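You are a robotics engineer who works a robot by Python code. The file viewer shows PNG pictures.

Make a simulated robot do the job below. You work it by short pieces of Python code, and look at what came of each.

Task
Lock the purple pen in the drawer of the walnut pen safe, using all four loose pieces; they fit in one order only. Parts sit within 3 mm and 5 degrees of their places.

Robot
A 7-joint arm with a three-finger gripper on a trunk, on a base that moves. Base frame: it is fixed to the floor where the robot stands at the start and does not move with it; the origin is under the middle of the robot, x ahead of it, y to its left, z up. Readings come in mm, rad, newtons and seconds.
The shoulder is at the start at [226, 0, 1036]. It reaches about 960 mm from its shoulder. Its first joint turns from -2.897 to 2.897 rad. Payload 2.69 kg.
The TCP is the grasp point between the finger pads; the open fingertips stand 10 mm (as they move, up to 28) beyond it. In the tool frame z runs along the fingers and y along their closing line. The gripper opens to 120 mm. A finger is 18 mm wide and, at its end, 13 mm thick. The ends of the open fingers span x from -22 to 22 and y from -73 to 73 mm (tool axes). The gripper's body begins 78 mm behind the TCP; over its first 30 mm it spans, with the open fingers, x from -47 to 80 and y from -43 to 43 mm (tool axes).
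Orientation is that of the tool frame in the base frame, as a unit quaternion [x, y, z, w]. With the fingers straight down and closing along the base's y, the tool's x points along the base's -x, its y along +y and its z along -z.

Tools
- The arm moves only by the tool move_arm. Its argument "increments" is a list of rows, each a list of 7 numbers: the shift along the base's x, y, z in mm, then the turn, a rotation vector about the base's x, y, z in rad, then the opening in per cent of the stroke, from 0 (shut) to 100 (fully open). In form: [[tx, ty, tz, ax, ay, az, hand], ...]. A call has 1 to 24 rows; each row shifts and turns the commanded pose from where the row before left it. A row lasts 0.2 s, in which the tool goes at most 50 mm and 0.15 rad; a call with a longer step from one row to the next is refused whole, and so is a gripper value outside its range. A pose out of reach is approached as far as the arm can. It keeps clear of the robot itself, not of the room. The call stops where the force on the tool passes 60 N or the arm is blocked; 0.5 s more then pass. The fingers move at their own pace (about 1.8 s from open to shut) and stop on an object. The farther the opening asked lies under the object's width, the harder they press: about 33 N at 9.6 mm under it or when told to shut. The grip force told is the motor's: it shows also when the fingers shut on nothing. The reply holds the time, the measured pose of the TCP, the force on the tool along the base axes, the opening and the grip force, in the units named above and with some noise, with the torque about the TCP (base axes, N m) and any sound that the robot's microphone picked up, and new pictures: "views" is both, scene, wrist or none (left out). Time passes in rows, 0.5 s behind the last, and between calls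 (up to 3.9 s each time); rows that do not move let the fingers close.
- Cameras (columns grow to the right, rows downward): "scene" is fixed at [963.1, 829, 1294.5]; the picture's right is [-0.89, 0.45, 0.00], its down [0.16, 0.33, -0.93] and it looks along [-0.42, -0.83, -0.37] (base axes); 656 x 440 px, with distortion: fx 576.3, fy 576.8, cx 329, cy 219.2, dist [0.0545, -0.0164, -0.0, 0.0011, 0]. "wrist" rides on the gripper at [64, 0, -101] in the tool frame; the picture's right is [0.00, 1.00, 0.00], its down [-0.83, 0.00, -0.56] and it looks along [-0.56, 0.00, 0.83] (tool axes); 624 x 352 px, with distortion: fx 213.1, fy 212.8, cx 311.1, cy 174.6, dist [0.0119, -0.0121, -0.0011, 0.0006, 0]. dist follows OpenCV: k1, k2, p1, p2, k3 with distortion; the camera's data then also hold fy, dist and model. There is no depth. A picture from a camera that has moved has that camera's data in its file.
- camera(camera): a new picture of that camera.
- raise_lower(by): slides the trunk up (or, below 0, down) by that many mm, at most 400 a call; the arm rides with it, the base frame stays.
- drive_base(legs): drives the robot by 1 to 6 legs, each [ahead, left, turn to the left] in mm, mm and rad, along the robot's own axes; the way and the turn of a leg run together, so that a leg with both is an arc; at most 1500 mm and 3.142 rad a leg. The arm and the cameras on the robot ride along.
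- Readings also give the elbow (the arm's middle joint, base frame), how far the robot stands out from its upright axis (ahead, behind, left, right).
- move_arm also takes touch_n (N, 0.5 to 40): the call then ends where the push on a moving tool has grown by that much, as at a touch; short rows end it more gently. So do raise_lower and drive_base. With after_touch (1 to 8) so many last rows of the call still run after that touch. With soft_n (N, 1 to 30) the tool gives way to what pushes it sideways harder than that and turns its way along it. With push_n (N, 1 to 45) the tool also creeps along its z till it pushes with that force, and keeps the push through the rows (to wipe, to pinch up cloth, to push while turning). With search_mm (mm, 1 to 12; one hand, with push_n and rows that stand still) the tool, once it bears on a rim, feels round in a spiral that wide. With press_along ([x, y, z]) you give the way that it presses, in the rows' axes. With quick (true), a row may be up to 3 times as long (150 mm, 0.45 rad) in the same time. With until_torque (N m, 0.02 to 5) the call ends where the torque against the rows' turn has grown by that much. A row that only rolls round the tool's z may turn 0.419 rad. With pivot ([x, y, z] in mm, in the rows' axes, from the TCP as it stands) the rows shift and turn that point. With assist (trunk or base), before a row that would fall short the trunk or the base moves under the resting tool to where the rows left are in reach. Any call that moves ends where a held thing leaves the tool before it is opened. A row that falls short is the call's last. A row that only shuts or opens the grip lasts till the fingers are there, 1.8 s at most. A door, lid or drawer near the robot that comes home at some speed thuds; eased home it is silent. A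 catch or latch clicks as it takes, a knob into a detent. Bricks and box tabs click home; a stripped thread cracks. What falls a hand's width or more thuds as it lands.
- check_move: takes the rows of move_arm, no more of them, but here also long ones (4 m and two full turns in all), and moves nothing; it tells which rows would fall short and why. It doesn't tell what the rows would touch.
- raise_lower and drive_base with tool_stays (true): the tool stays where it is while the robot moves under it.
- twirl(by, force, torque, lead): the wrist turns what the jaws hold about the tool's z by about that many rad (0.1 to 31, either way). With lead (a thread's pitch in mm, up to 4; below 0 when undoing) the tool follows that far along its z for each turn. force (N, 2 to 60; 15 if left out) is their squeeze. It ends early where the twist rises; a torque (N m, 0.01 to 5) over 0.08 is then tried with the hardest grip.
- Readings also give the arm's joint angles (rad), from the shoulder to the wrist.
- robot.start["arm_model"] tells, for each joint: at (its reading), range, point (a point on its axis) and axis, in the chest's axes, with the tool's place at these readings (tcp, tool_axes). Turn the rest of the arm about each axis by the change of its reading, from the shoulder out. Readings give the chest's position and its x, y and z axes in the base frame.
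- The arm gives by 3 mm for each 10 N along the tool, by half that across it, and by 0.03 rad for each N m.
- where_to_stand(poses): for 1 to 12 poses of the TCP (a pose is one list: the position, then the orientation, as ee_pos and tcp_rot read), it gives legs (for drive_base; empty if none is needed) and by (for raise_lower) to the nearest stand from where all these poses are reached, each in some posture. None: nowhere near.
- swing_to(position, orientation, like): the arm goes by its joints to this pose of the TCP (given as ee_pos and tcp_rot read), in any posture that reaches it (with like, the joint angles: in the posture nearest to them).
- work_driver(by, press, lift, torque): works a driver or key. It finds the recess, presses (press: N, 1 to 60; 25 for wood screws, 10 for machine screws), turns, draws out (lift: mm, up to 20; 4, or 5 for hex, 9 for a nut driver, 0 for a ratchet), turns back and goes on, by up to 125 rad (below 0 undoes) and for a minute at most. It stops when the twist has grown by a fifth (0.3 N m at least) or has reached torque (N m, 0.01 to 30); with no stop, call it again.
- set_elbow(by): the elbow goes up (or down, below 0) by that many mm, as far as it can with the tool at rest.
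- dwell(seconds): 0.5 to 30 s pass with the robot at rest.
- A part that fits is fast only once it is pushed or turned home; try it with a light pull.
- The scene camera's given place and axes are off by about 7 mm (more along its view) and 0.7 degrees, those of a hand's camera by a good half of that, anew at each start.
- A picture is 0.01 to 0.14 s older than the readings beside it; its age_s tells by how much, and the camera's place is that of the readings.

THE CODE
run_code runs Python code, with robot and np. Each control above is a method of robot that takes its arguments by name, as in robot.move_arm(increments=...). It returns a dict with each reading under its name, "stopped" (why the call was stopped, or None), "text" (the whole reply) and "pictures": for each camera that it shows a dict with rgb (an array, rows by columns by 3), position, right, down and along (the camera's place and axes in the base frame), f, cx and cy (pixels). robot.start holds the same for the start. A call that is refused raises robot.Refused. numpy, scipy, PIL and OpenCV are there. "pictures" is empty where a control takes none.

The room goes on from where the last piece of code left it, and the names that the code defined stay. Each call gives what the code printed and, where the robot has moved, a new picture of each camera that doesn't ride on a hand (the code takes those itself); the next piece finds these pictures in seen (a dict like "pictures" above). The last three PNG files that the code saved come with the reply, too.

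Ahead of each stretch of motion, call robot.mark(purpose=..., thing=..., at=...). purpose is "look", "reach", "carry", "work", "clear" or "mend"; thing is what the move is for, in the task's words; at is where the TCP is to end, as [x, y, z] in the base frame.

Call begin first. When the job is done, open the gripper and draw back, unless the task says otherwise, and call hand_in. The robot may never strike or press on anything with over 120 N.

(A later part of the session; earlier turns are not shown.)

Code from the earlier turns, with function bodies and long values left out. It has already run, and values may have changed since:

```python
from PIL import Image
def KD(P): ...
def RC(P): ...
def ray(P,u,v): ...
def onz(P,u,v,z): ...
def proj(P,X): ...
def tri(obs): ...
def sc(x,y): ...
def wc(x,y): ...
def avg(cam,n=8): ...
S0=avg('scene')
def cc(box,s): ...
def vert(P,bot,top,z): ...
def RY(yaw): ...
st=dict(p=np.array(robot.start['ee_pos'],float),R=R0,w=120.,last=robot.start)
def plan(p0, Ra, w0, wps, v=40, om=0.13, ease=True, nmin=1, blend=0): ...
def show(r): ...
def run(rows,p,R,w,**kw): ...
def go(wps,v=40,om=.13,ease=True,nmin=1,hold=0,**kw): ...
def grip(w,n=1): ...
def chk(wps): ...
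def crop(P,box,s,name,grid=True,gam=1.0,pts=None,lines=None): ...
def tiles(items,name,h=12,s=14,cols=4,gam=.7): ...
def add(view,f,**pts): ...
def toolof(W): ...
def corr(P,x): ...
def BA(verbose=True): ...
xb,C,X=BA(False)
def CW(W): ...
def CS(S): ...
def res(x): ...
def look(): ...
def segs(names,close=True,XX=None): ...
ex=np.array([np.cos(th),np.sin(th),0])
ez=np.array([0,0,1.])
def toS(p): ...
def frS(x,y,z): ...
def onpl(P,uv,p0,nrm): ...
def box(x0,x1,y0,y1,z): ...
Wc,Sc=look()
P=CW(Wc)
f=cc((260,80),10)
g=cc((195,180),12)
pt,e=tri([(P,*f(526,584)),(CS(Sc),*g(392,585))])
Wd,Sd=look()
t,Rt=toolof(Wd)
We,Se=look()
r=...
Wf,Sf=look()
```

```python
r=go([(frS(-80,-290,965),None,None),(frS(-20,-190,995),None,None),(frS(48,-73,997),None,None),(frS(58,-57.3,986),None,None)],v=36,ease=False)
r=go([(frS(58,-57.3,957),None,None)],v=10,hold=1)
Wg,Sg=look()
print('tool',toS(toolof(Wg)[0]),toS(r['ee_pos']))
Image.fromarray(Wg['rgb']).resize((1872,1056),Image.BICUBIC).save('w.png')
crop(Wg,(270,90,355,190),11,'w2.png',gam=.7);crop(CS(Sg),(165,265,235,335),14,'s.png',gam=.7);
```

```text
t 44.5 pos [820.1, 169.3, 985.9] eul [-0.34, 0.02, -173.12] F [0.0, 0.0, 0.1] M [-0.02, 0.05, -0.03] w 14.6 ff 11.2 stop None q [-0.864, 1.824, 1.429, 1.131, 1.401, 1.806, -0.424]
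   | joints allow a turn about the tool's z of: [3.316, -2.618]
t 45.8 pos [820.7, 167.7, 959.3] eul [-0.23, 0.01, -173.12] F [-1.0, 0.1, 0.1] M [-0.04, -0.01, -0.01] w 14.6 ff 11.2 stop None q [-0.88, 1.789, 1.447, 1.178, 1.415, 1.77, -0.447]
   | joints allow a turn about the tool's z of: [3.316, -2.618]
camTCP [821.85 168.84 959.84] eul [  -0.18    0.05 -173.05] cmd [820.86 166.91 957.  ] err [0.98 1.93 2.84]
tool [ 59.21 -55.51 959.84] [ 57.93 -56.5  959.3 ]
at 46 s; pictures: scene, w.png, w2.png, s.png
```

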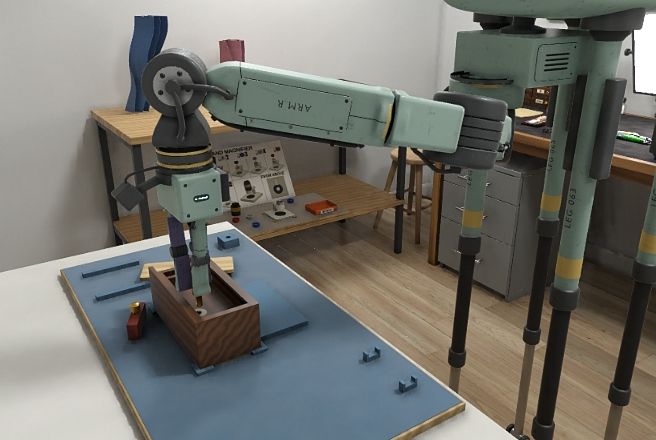

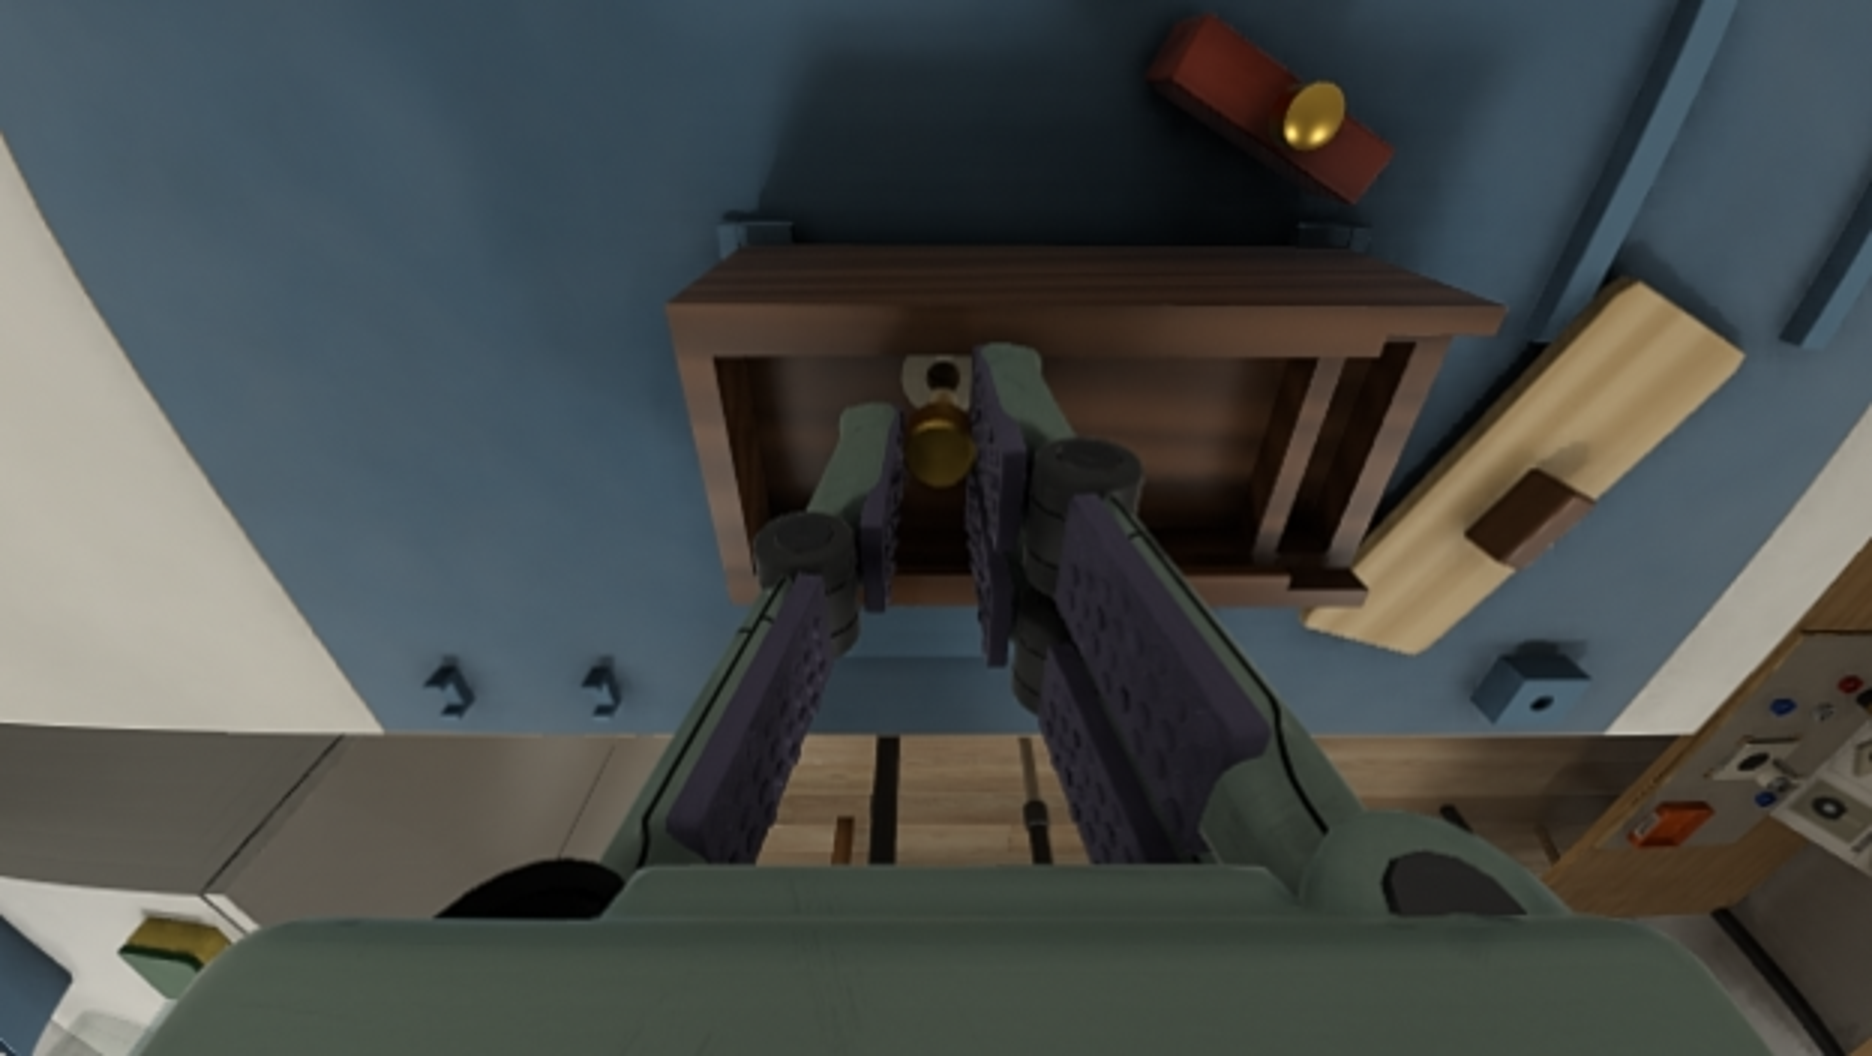

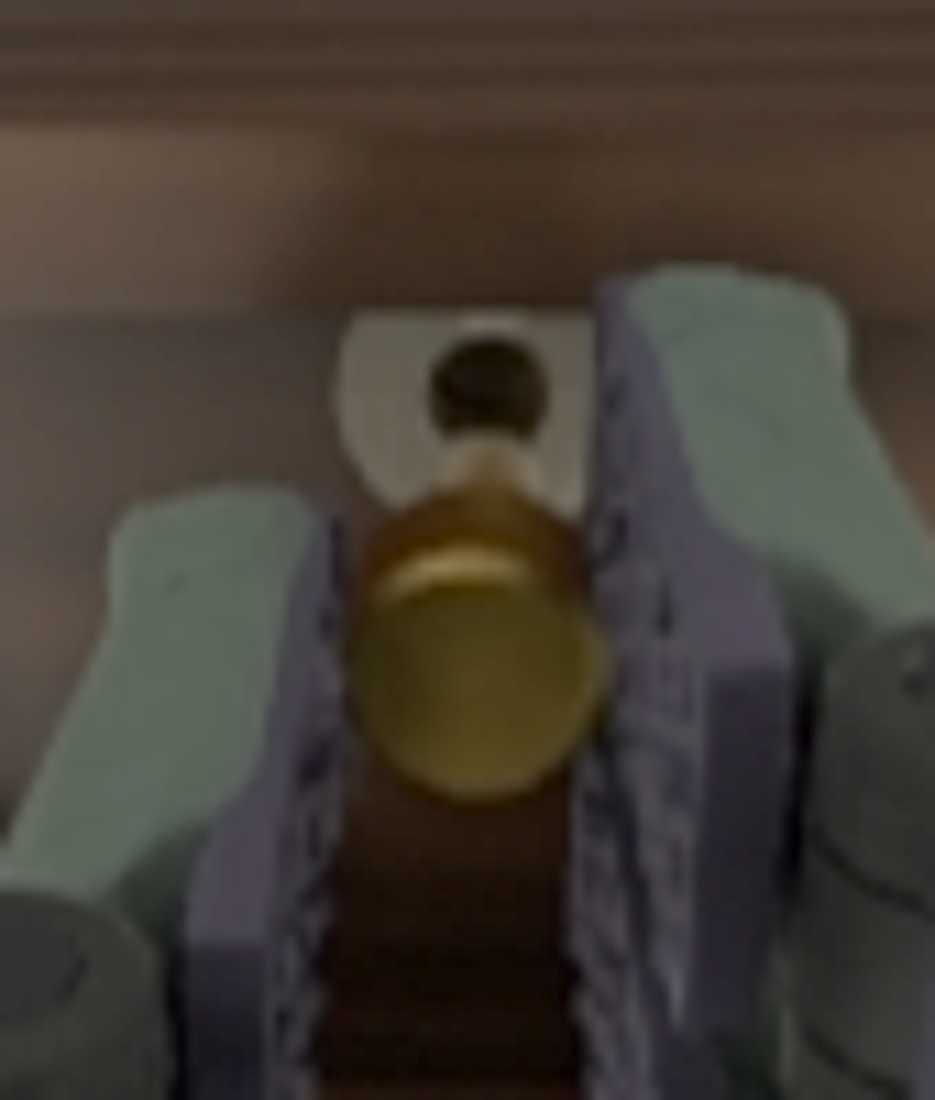

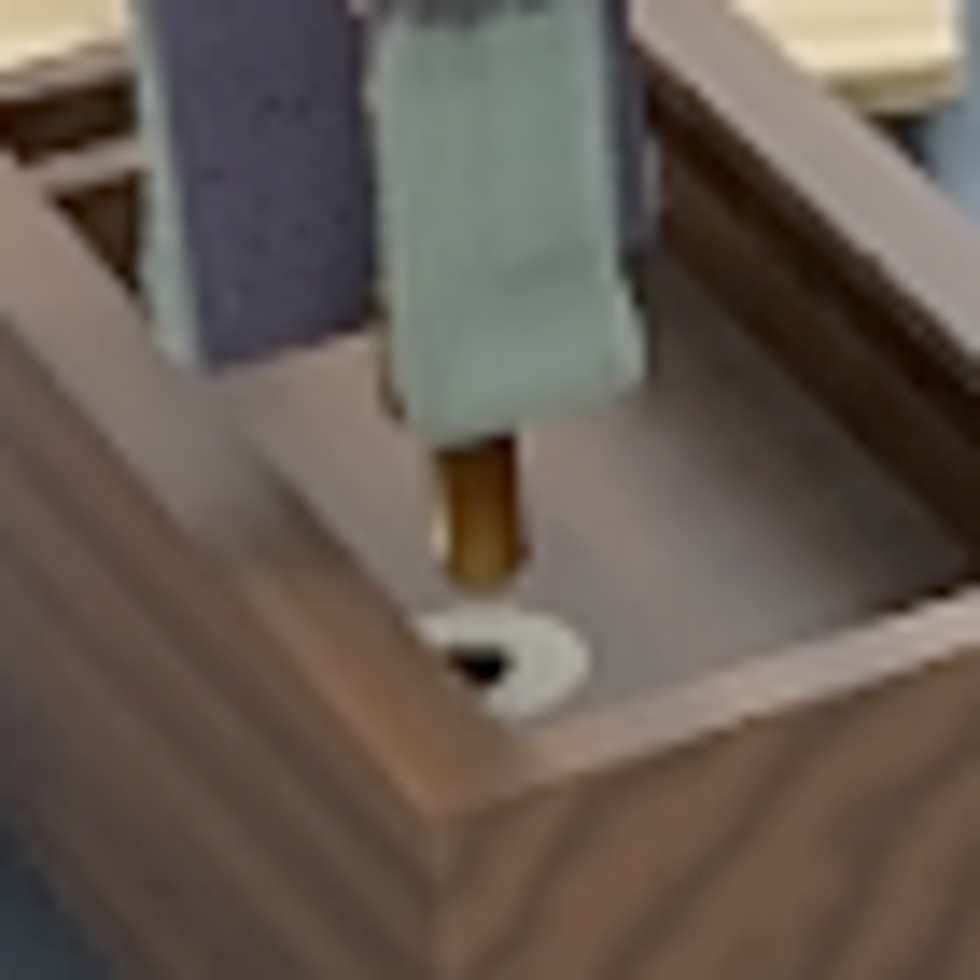

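```python
P=CW(Wg);f=cc((270,90),11);g=cc((165,265),14)
h,e=tri([(P,*f(490,390)),(CS(Sg),*g(468,663))]);tp,e2=tri([(P,*f(490,467)),(CS(Sg),*g(484,580))])
print(toS(h),e,toS(tp),e2,toS(h)-toS(tp))
t,Rt=toolof(Wg);print('tip in tool',Rt.T@(tp-t))
print('finger',toS(tri([(P,*f(598,283)),(CS(Sg),*g(215,372))])[0]))
crop(Wg,(370,0,590,225),6,'w.png',gam=.6);crop(S0,(120,295,155,345),20,'s.png',gam=.7);
```

```text
[ 61.3  -57.01 899.7 ] [1.1, 1.1] [ 58.88 -57.02 907.7 ] [1.0, 1.0] [ 2.42  0.01 -8.  ]
tip in tool [-0.38  1.67 52.14]
finger [ 80.18 -62.35 933.8 ]
at 46 s; pictures: w.png, s.png
```

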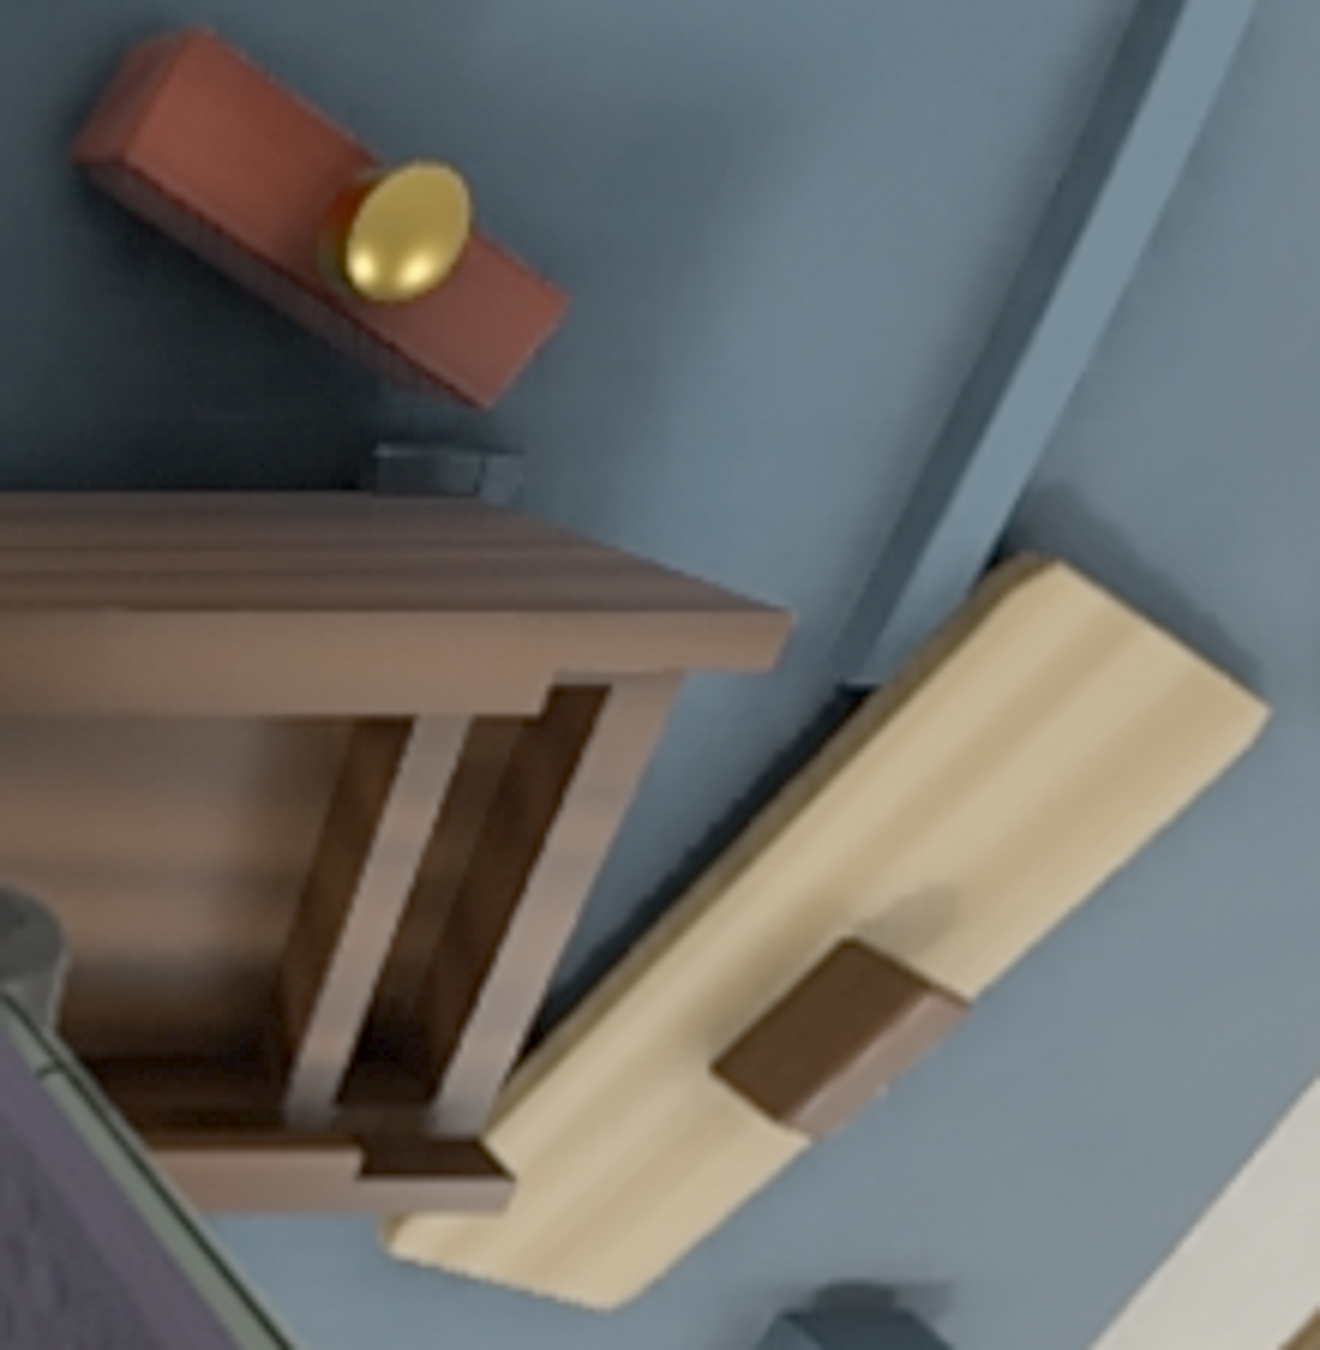

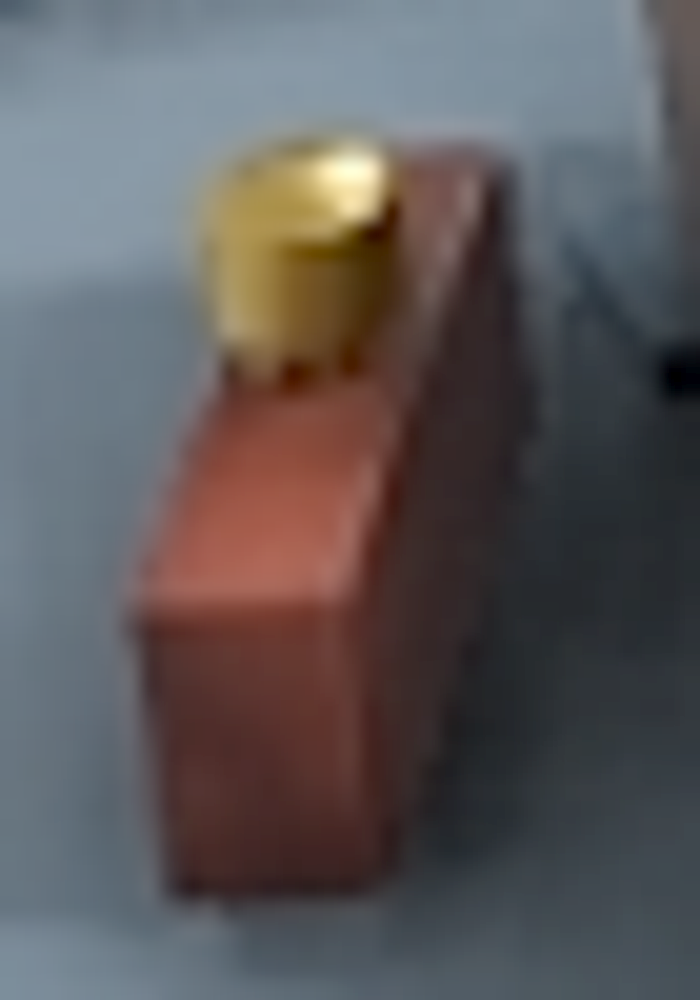

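```python
r=go([(st['p']+2.0*ex-6*ez,None,None)],v=4,hold=1)
Wh,Sh=look()
print('tool',toS(toolof(Wh)[0]),toS(r['ee_pos']))
crop(Wh,(290,105,340,170),18,'w2.png',gam=.55);crop(CS(Sh),(175,280,220,325),22,'s.png',gam=.7);
```

```text
t 46.9 pos [824.1, 167.9, 952.4] eul [-0.23, 0.01, -173.12] F [-0.9, -0.1, -0.3] M [0.02, 0.01, -0.03] w 14.6 ff 11.2 stop None q [-0.876, 1.78, 1.454, 1.175, 1.422, 1.759, -0.445]
   | joints allow a turn about the tool's z of: [3.316, -2.618]
camTCP [821.36 167.26 954.  ] eul [  -0.15   -0.   -173.11] cmd [822.85 167.16 951.  ] err [-1.49  0.1   3.  ]
tool [ 58.53 -57.02 954.  ] [ 61.33 -56.72 952.4 ]
at 47 s; pictures: scene, w2.png, s.png
```

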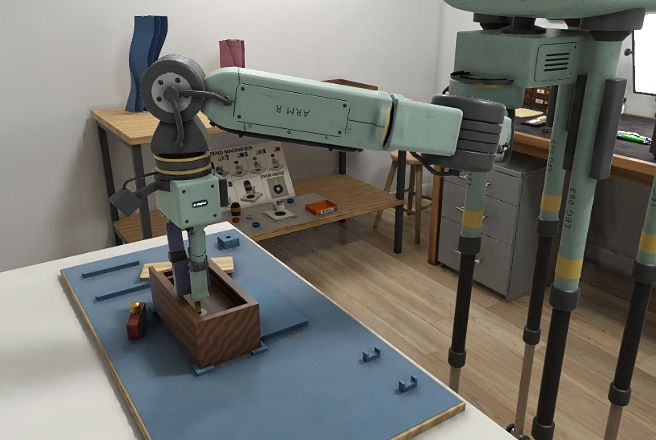

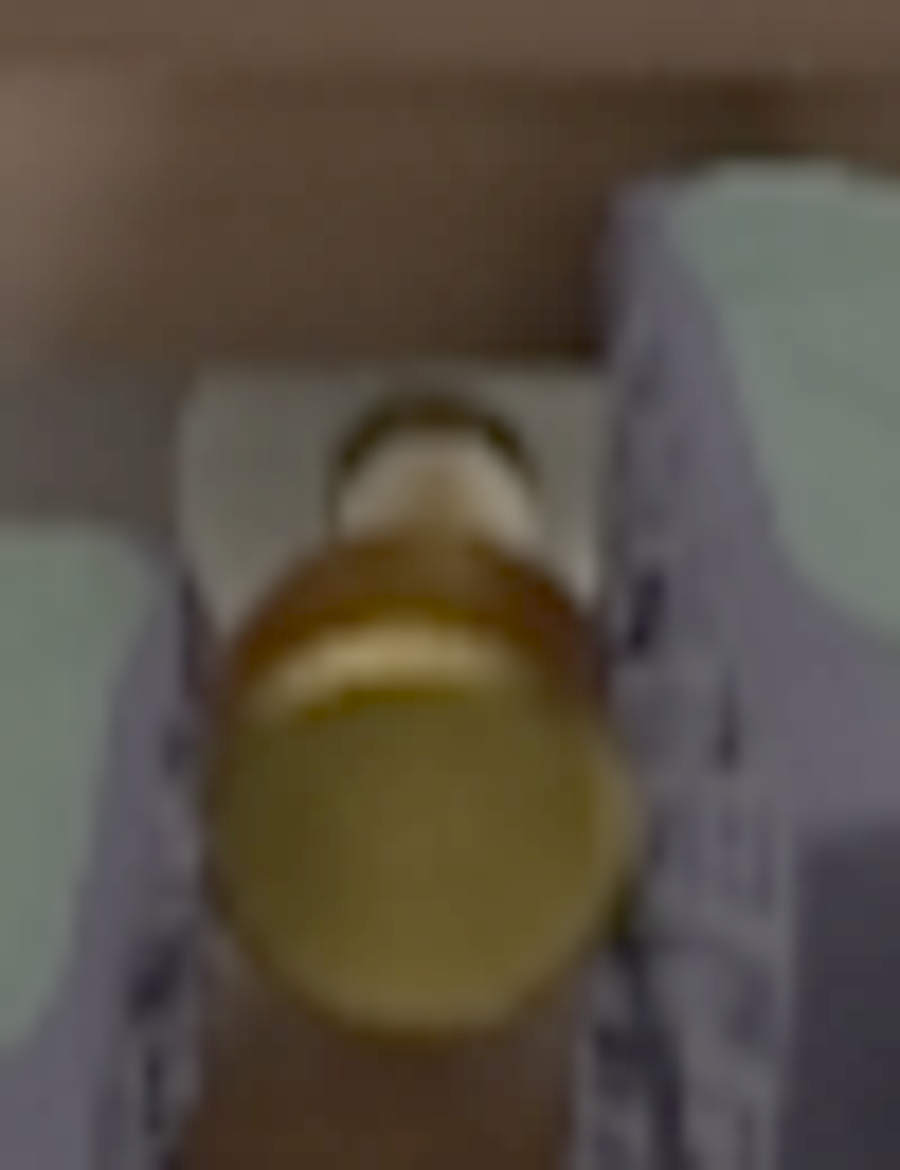

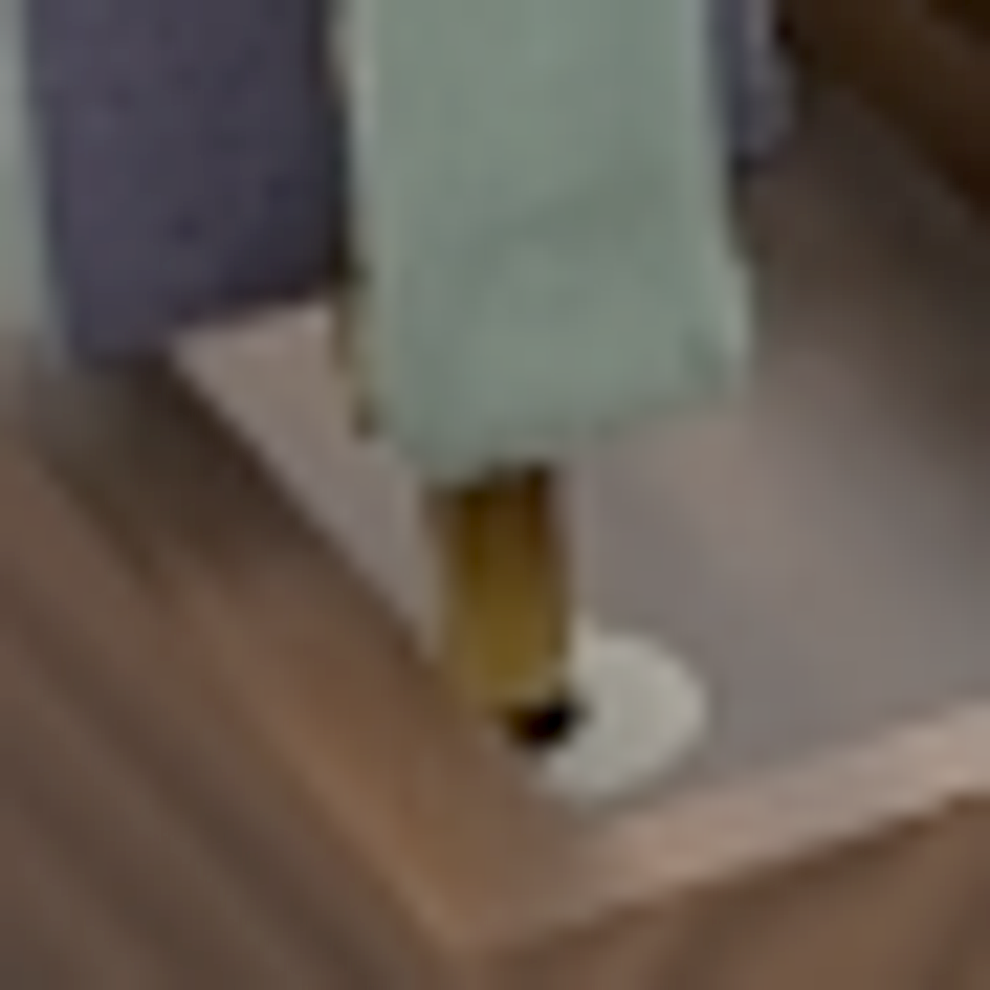

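```python
r=go([(st['p']-4.0*ez,None,None)],v=2,ease=False,touch_n=5)
Wi,Si=look()
print('tool',toS(toolof(Wi)[0]),toS(r['ee_pos']))
crop(Wi,(290,105,340,170),18,'w2.png',gam=.55);crop(CS(Si),(170,280,220,325),22,'s.png',gam=.7);
```

```text
t 47.5 pos [822.3, 168.2, 949.0] eul [-0.23, 0.01, -173.12] F [0.3, 0.5, 3.5] M [-0.02, -0.05, 0.02] w 14.6 ff 11.6 stop None q [-0.878, 1.777, 1.456, 1.18, 1.426, 1.754, -0.447]
   | joints allow a turn about the tool's z of: [3.316, -2.618]
camTCP [823.18 167.63 950.42] eul [  -0.2     0.25 -173.15] cmd [822.85 167.16 947.  ] err [0.33 0.47 3.42]
tool [ 60.38 -56.87 950.42] [ 59.58 -56.2  949.  ]
at 48 s; pictures: scene, w2.png, s.png
```

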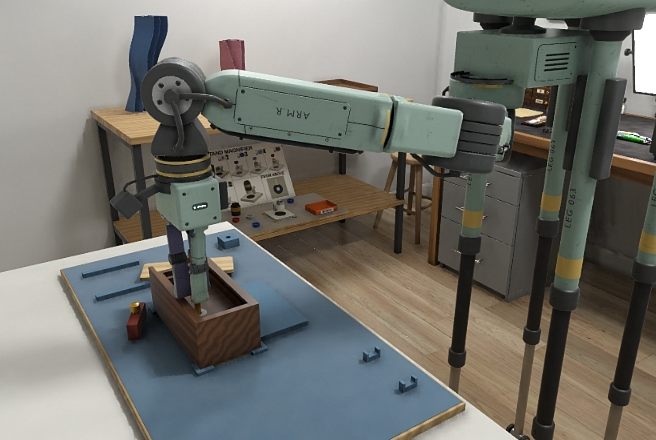

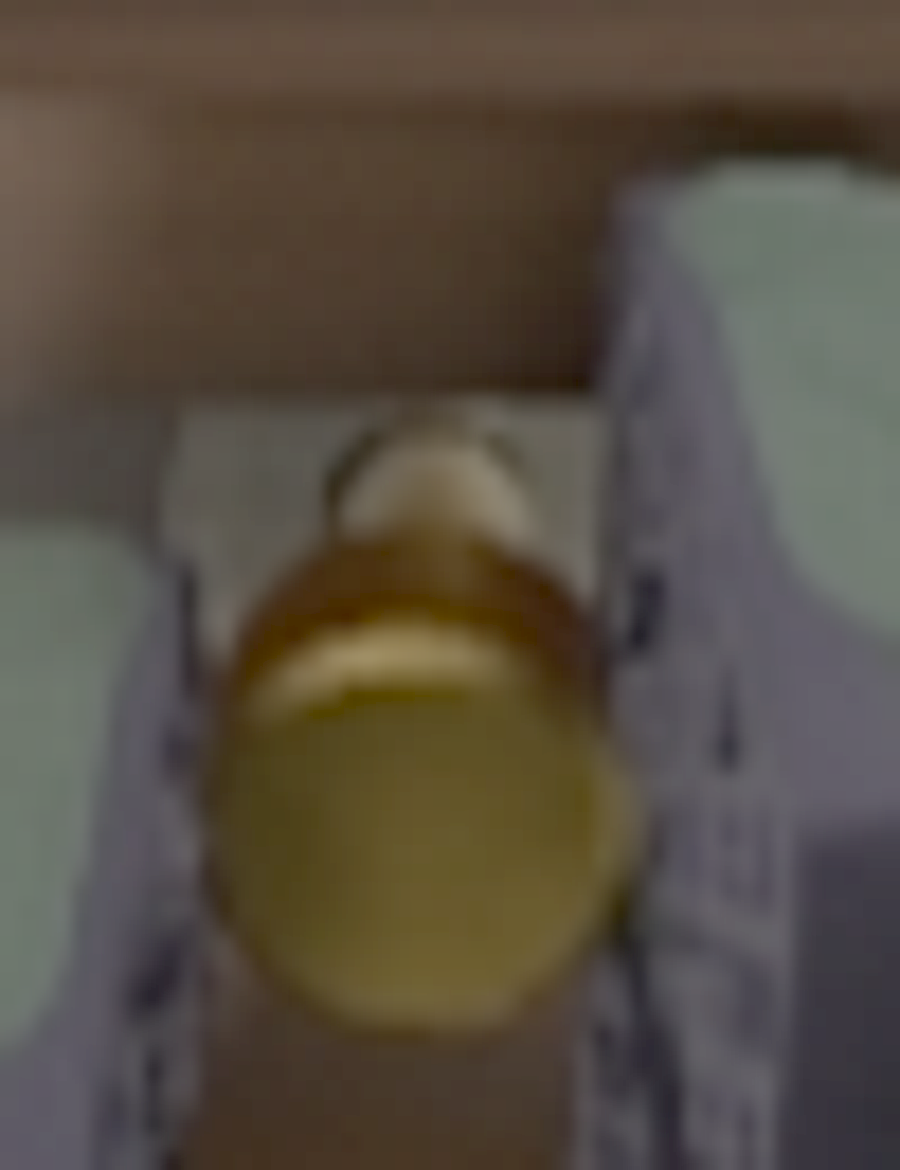

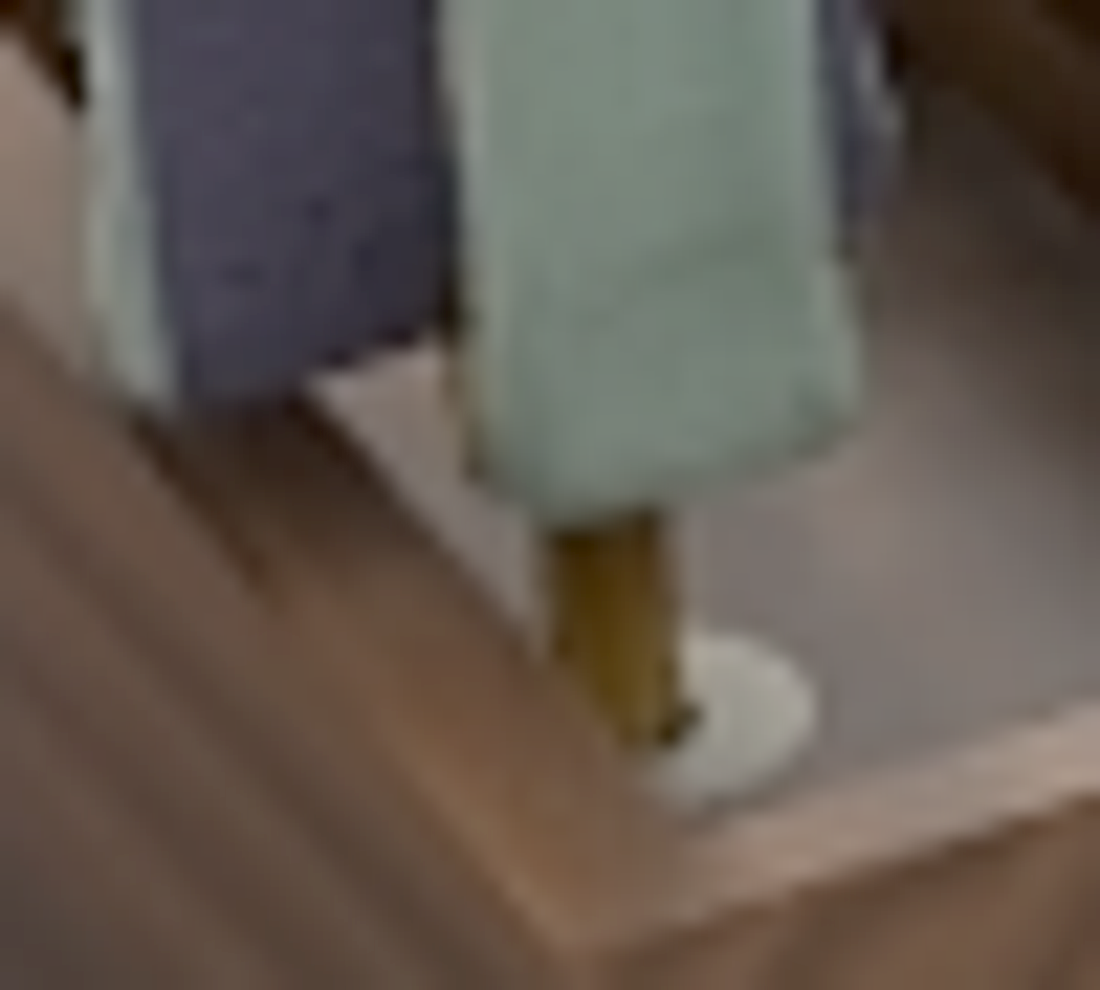

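```python
robot.mark(purpose='clear',thing='brass pin',at=st['p'].round(1).tolist())
r=grip(17.6,2)
Wj,Sj=look()
crop(Wj,(290,105,340,170),18,'w2.png',gam=.55);crop(CS(Sj),(170,280,220,325),22,'s.png',gam=.7);
```

```text
t 48.1 pos [822.7, 168.8, 948.8] eul [-0.09, 0.46, -173.12] F [0.2, 1.0, 4.1] M [0.0, -0.07, 0.0] w 16.8 ff 0.1 stop None q [-0.883, 1.775, 1.454, 1.187, 1.426, 1.749, -0.449]
   | mean force: [-0.24, 0.59, 3.93] | joints allow a turn about the tool's z of: [3.316, -2.618]
camTCP [821.94 168.55 949.51] eul [  -0.03    0.53 -173.01] cmd [822.85 167.16 947.  ] err [-0.91  1.39  2.51]
at 48 s; pictures: scene, w2.png, s.png
```

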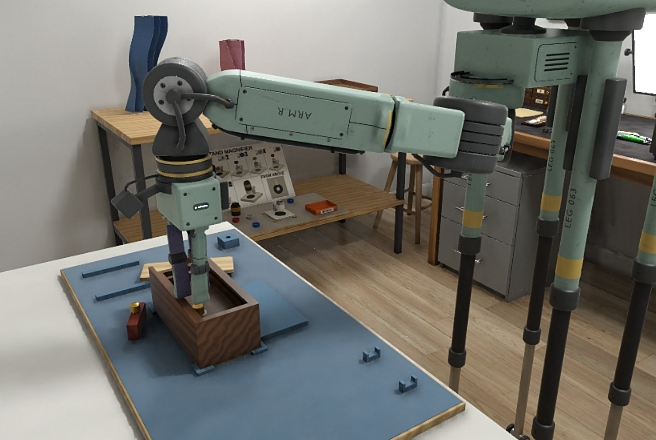

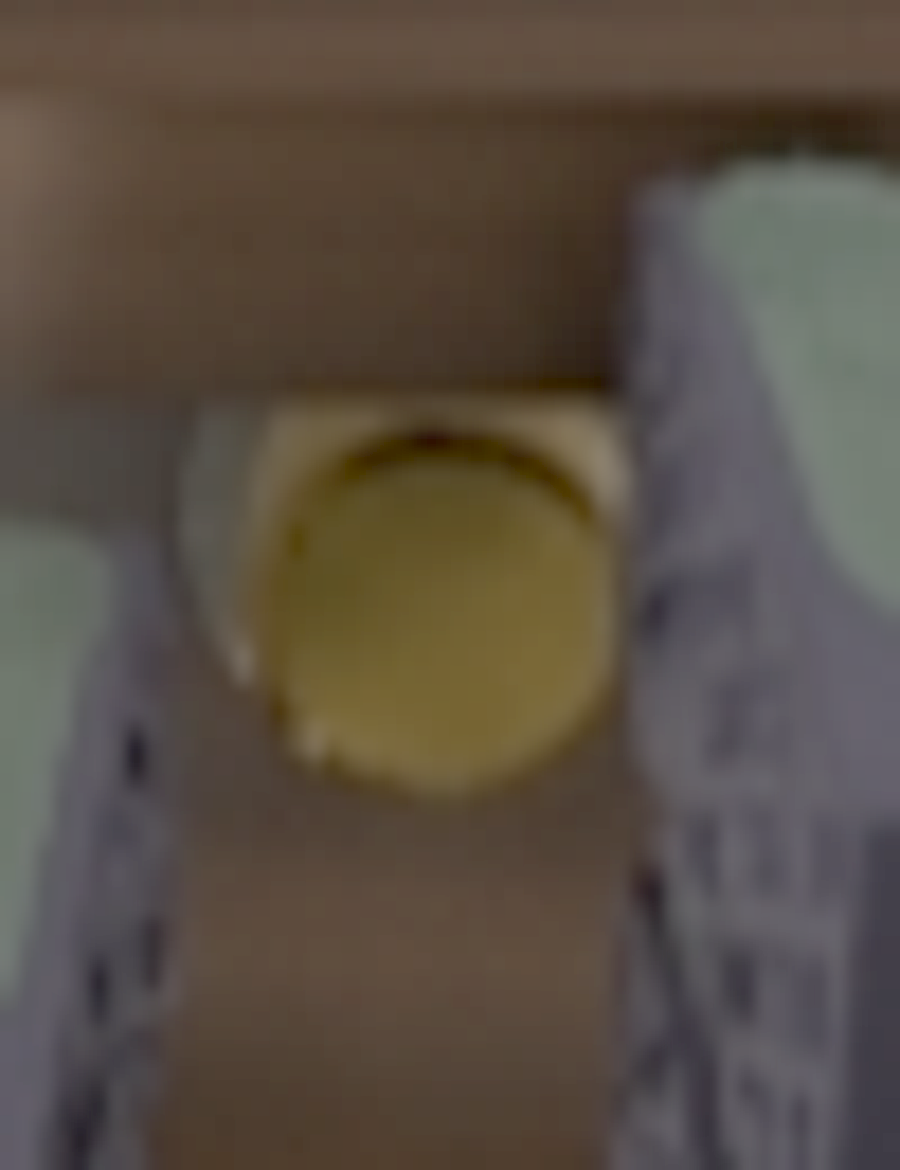

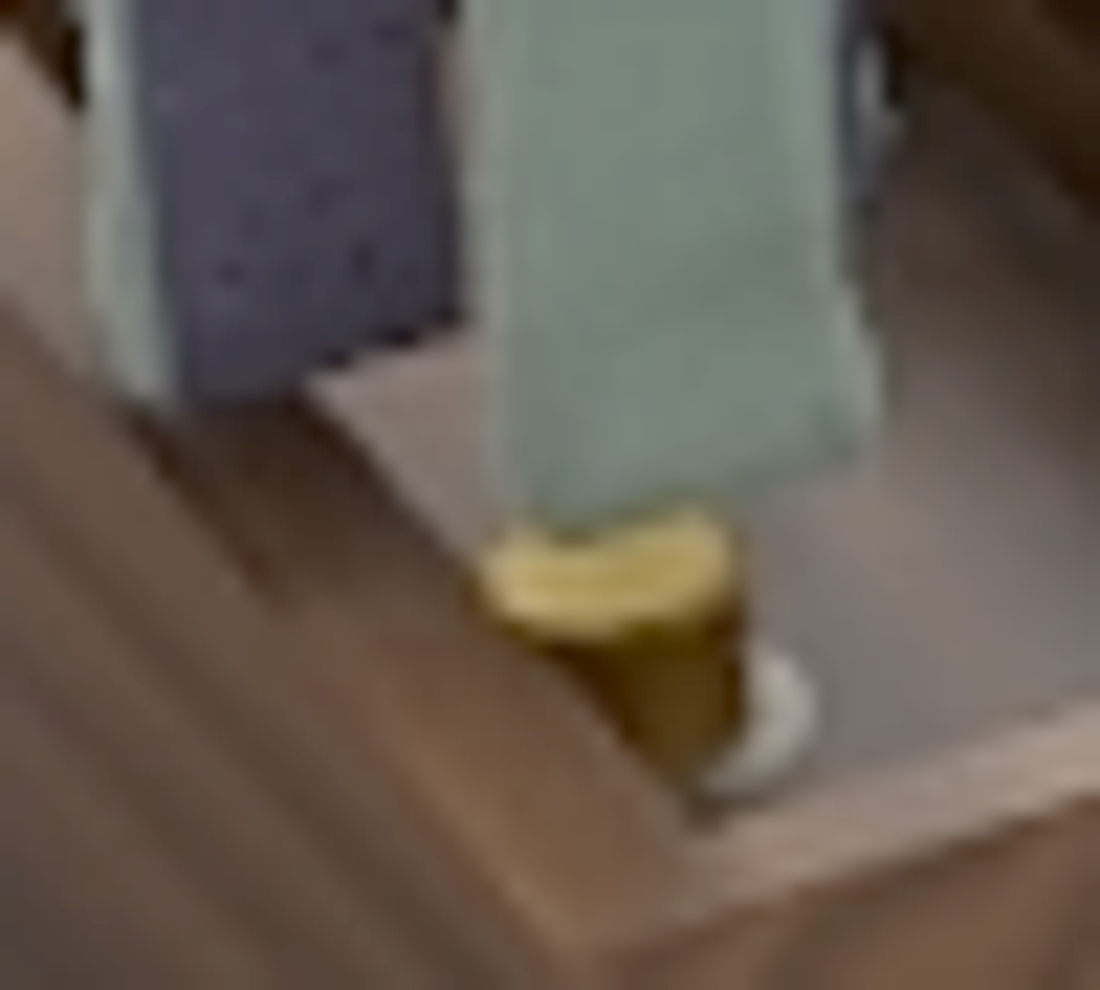

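```python
crop(Wj,(390,95,610,240),8,'w.png',gam=.55);crop(Wj,(205,85,300,225),7,'w2.png',gam=.55)
SS=dict(Sf);SS['rgb']=np.mean([q['rgb'].astype(float) for q in (Sc,Sd,Se,Sf)],0).round().astype(np.uint8)
crop(SS,(135,245,265,335),13,'s.png',gam=.6);
```

```text
at 48 s; pictures: w.png, w2.png, s.png
```

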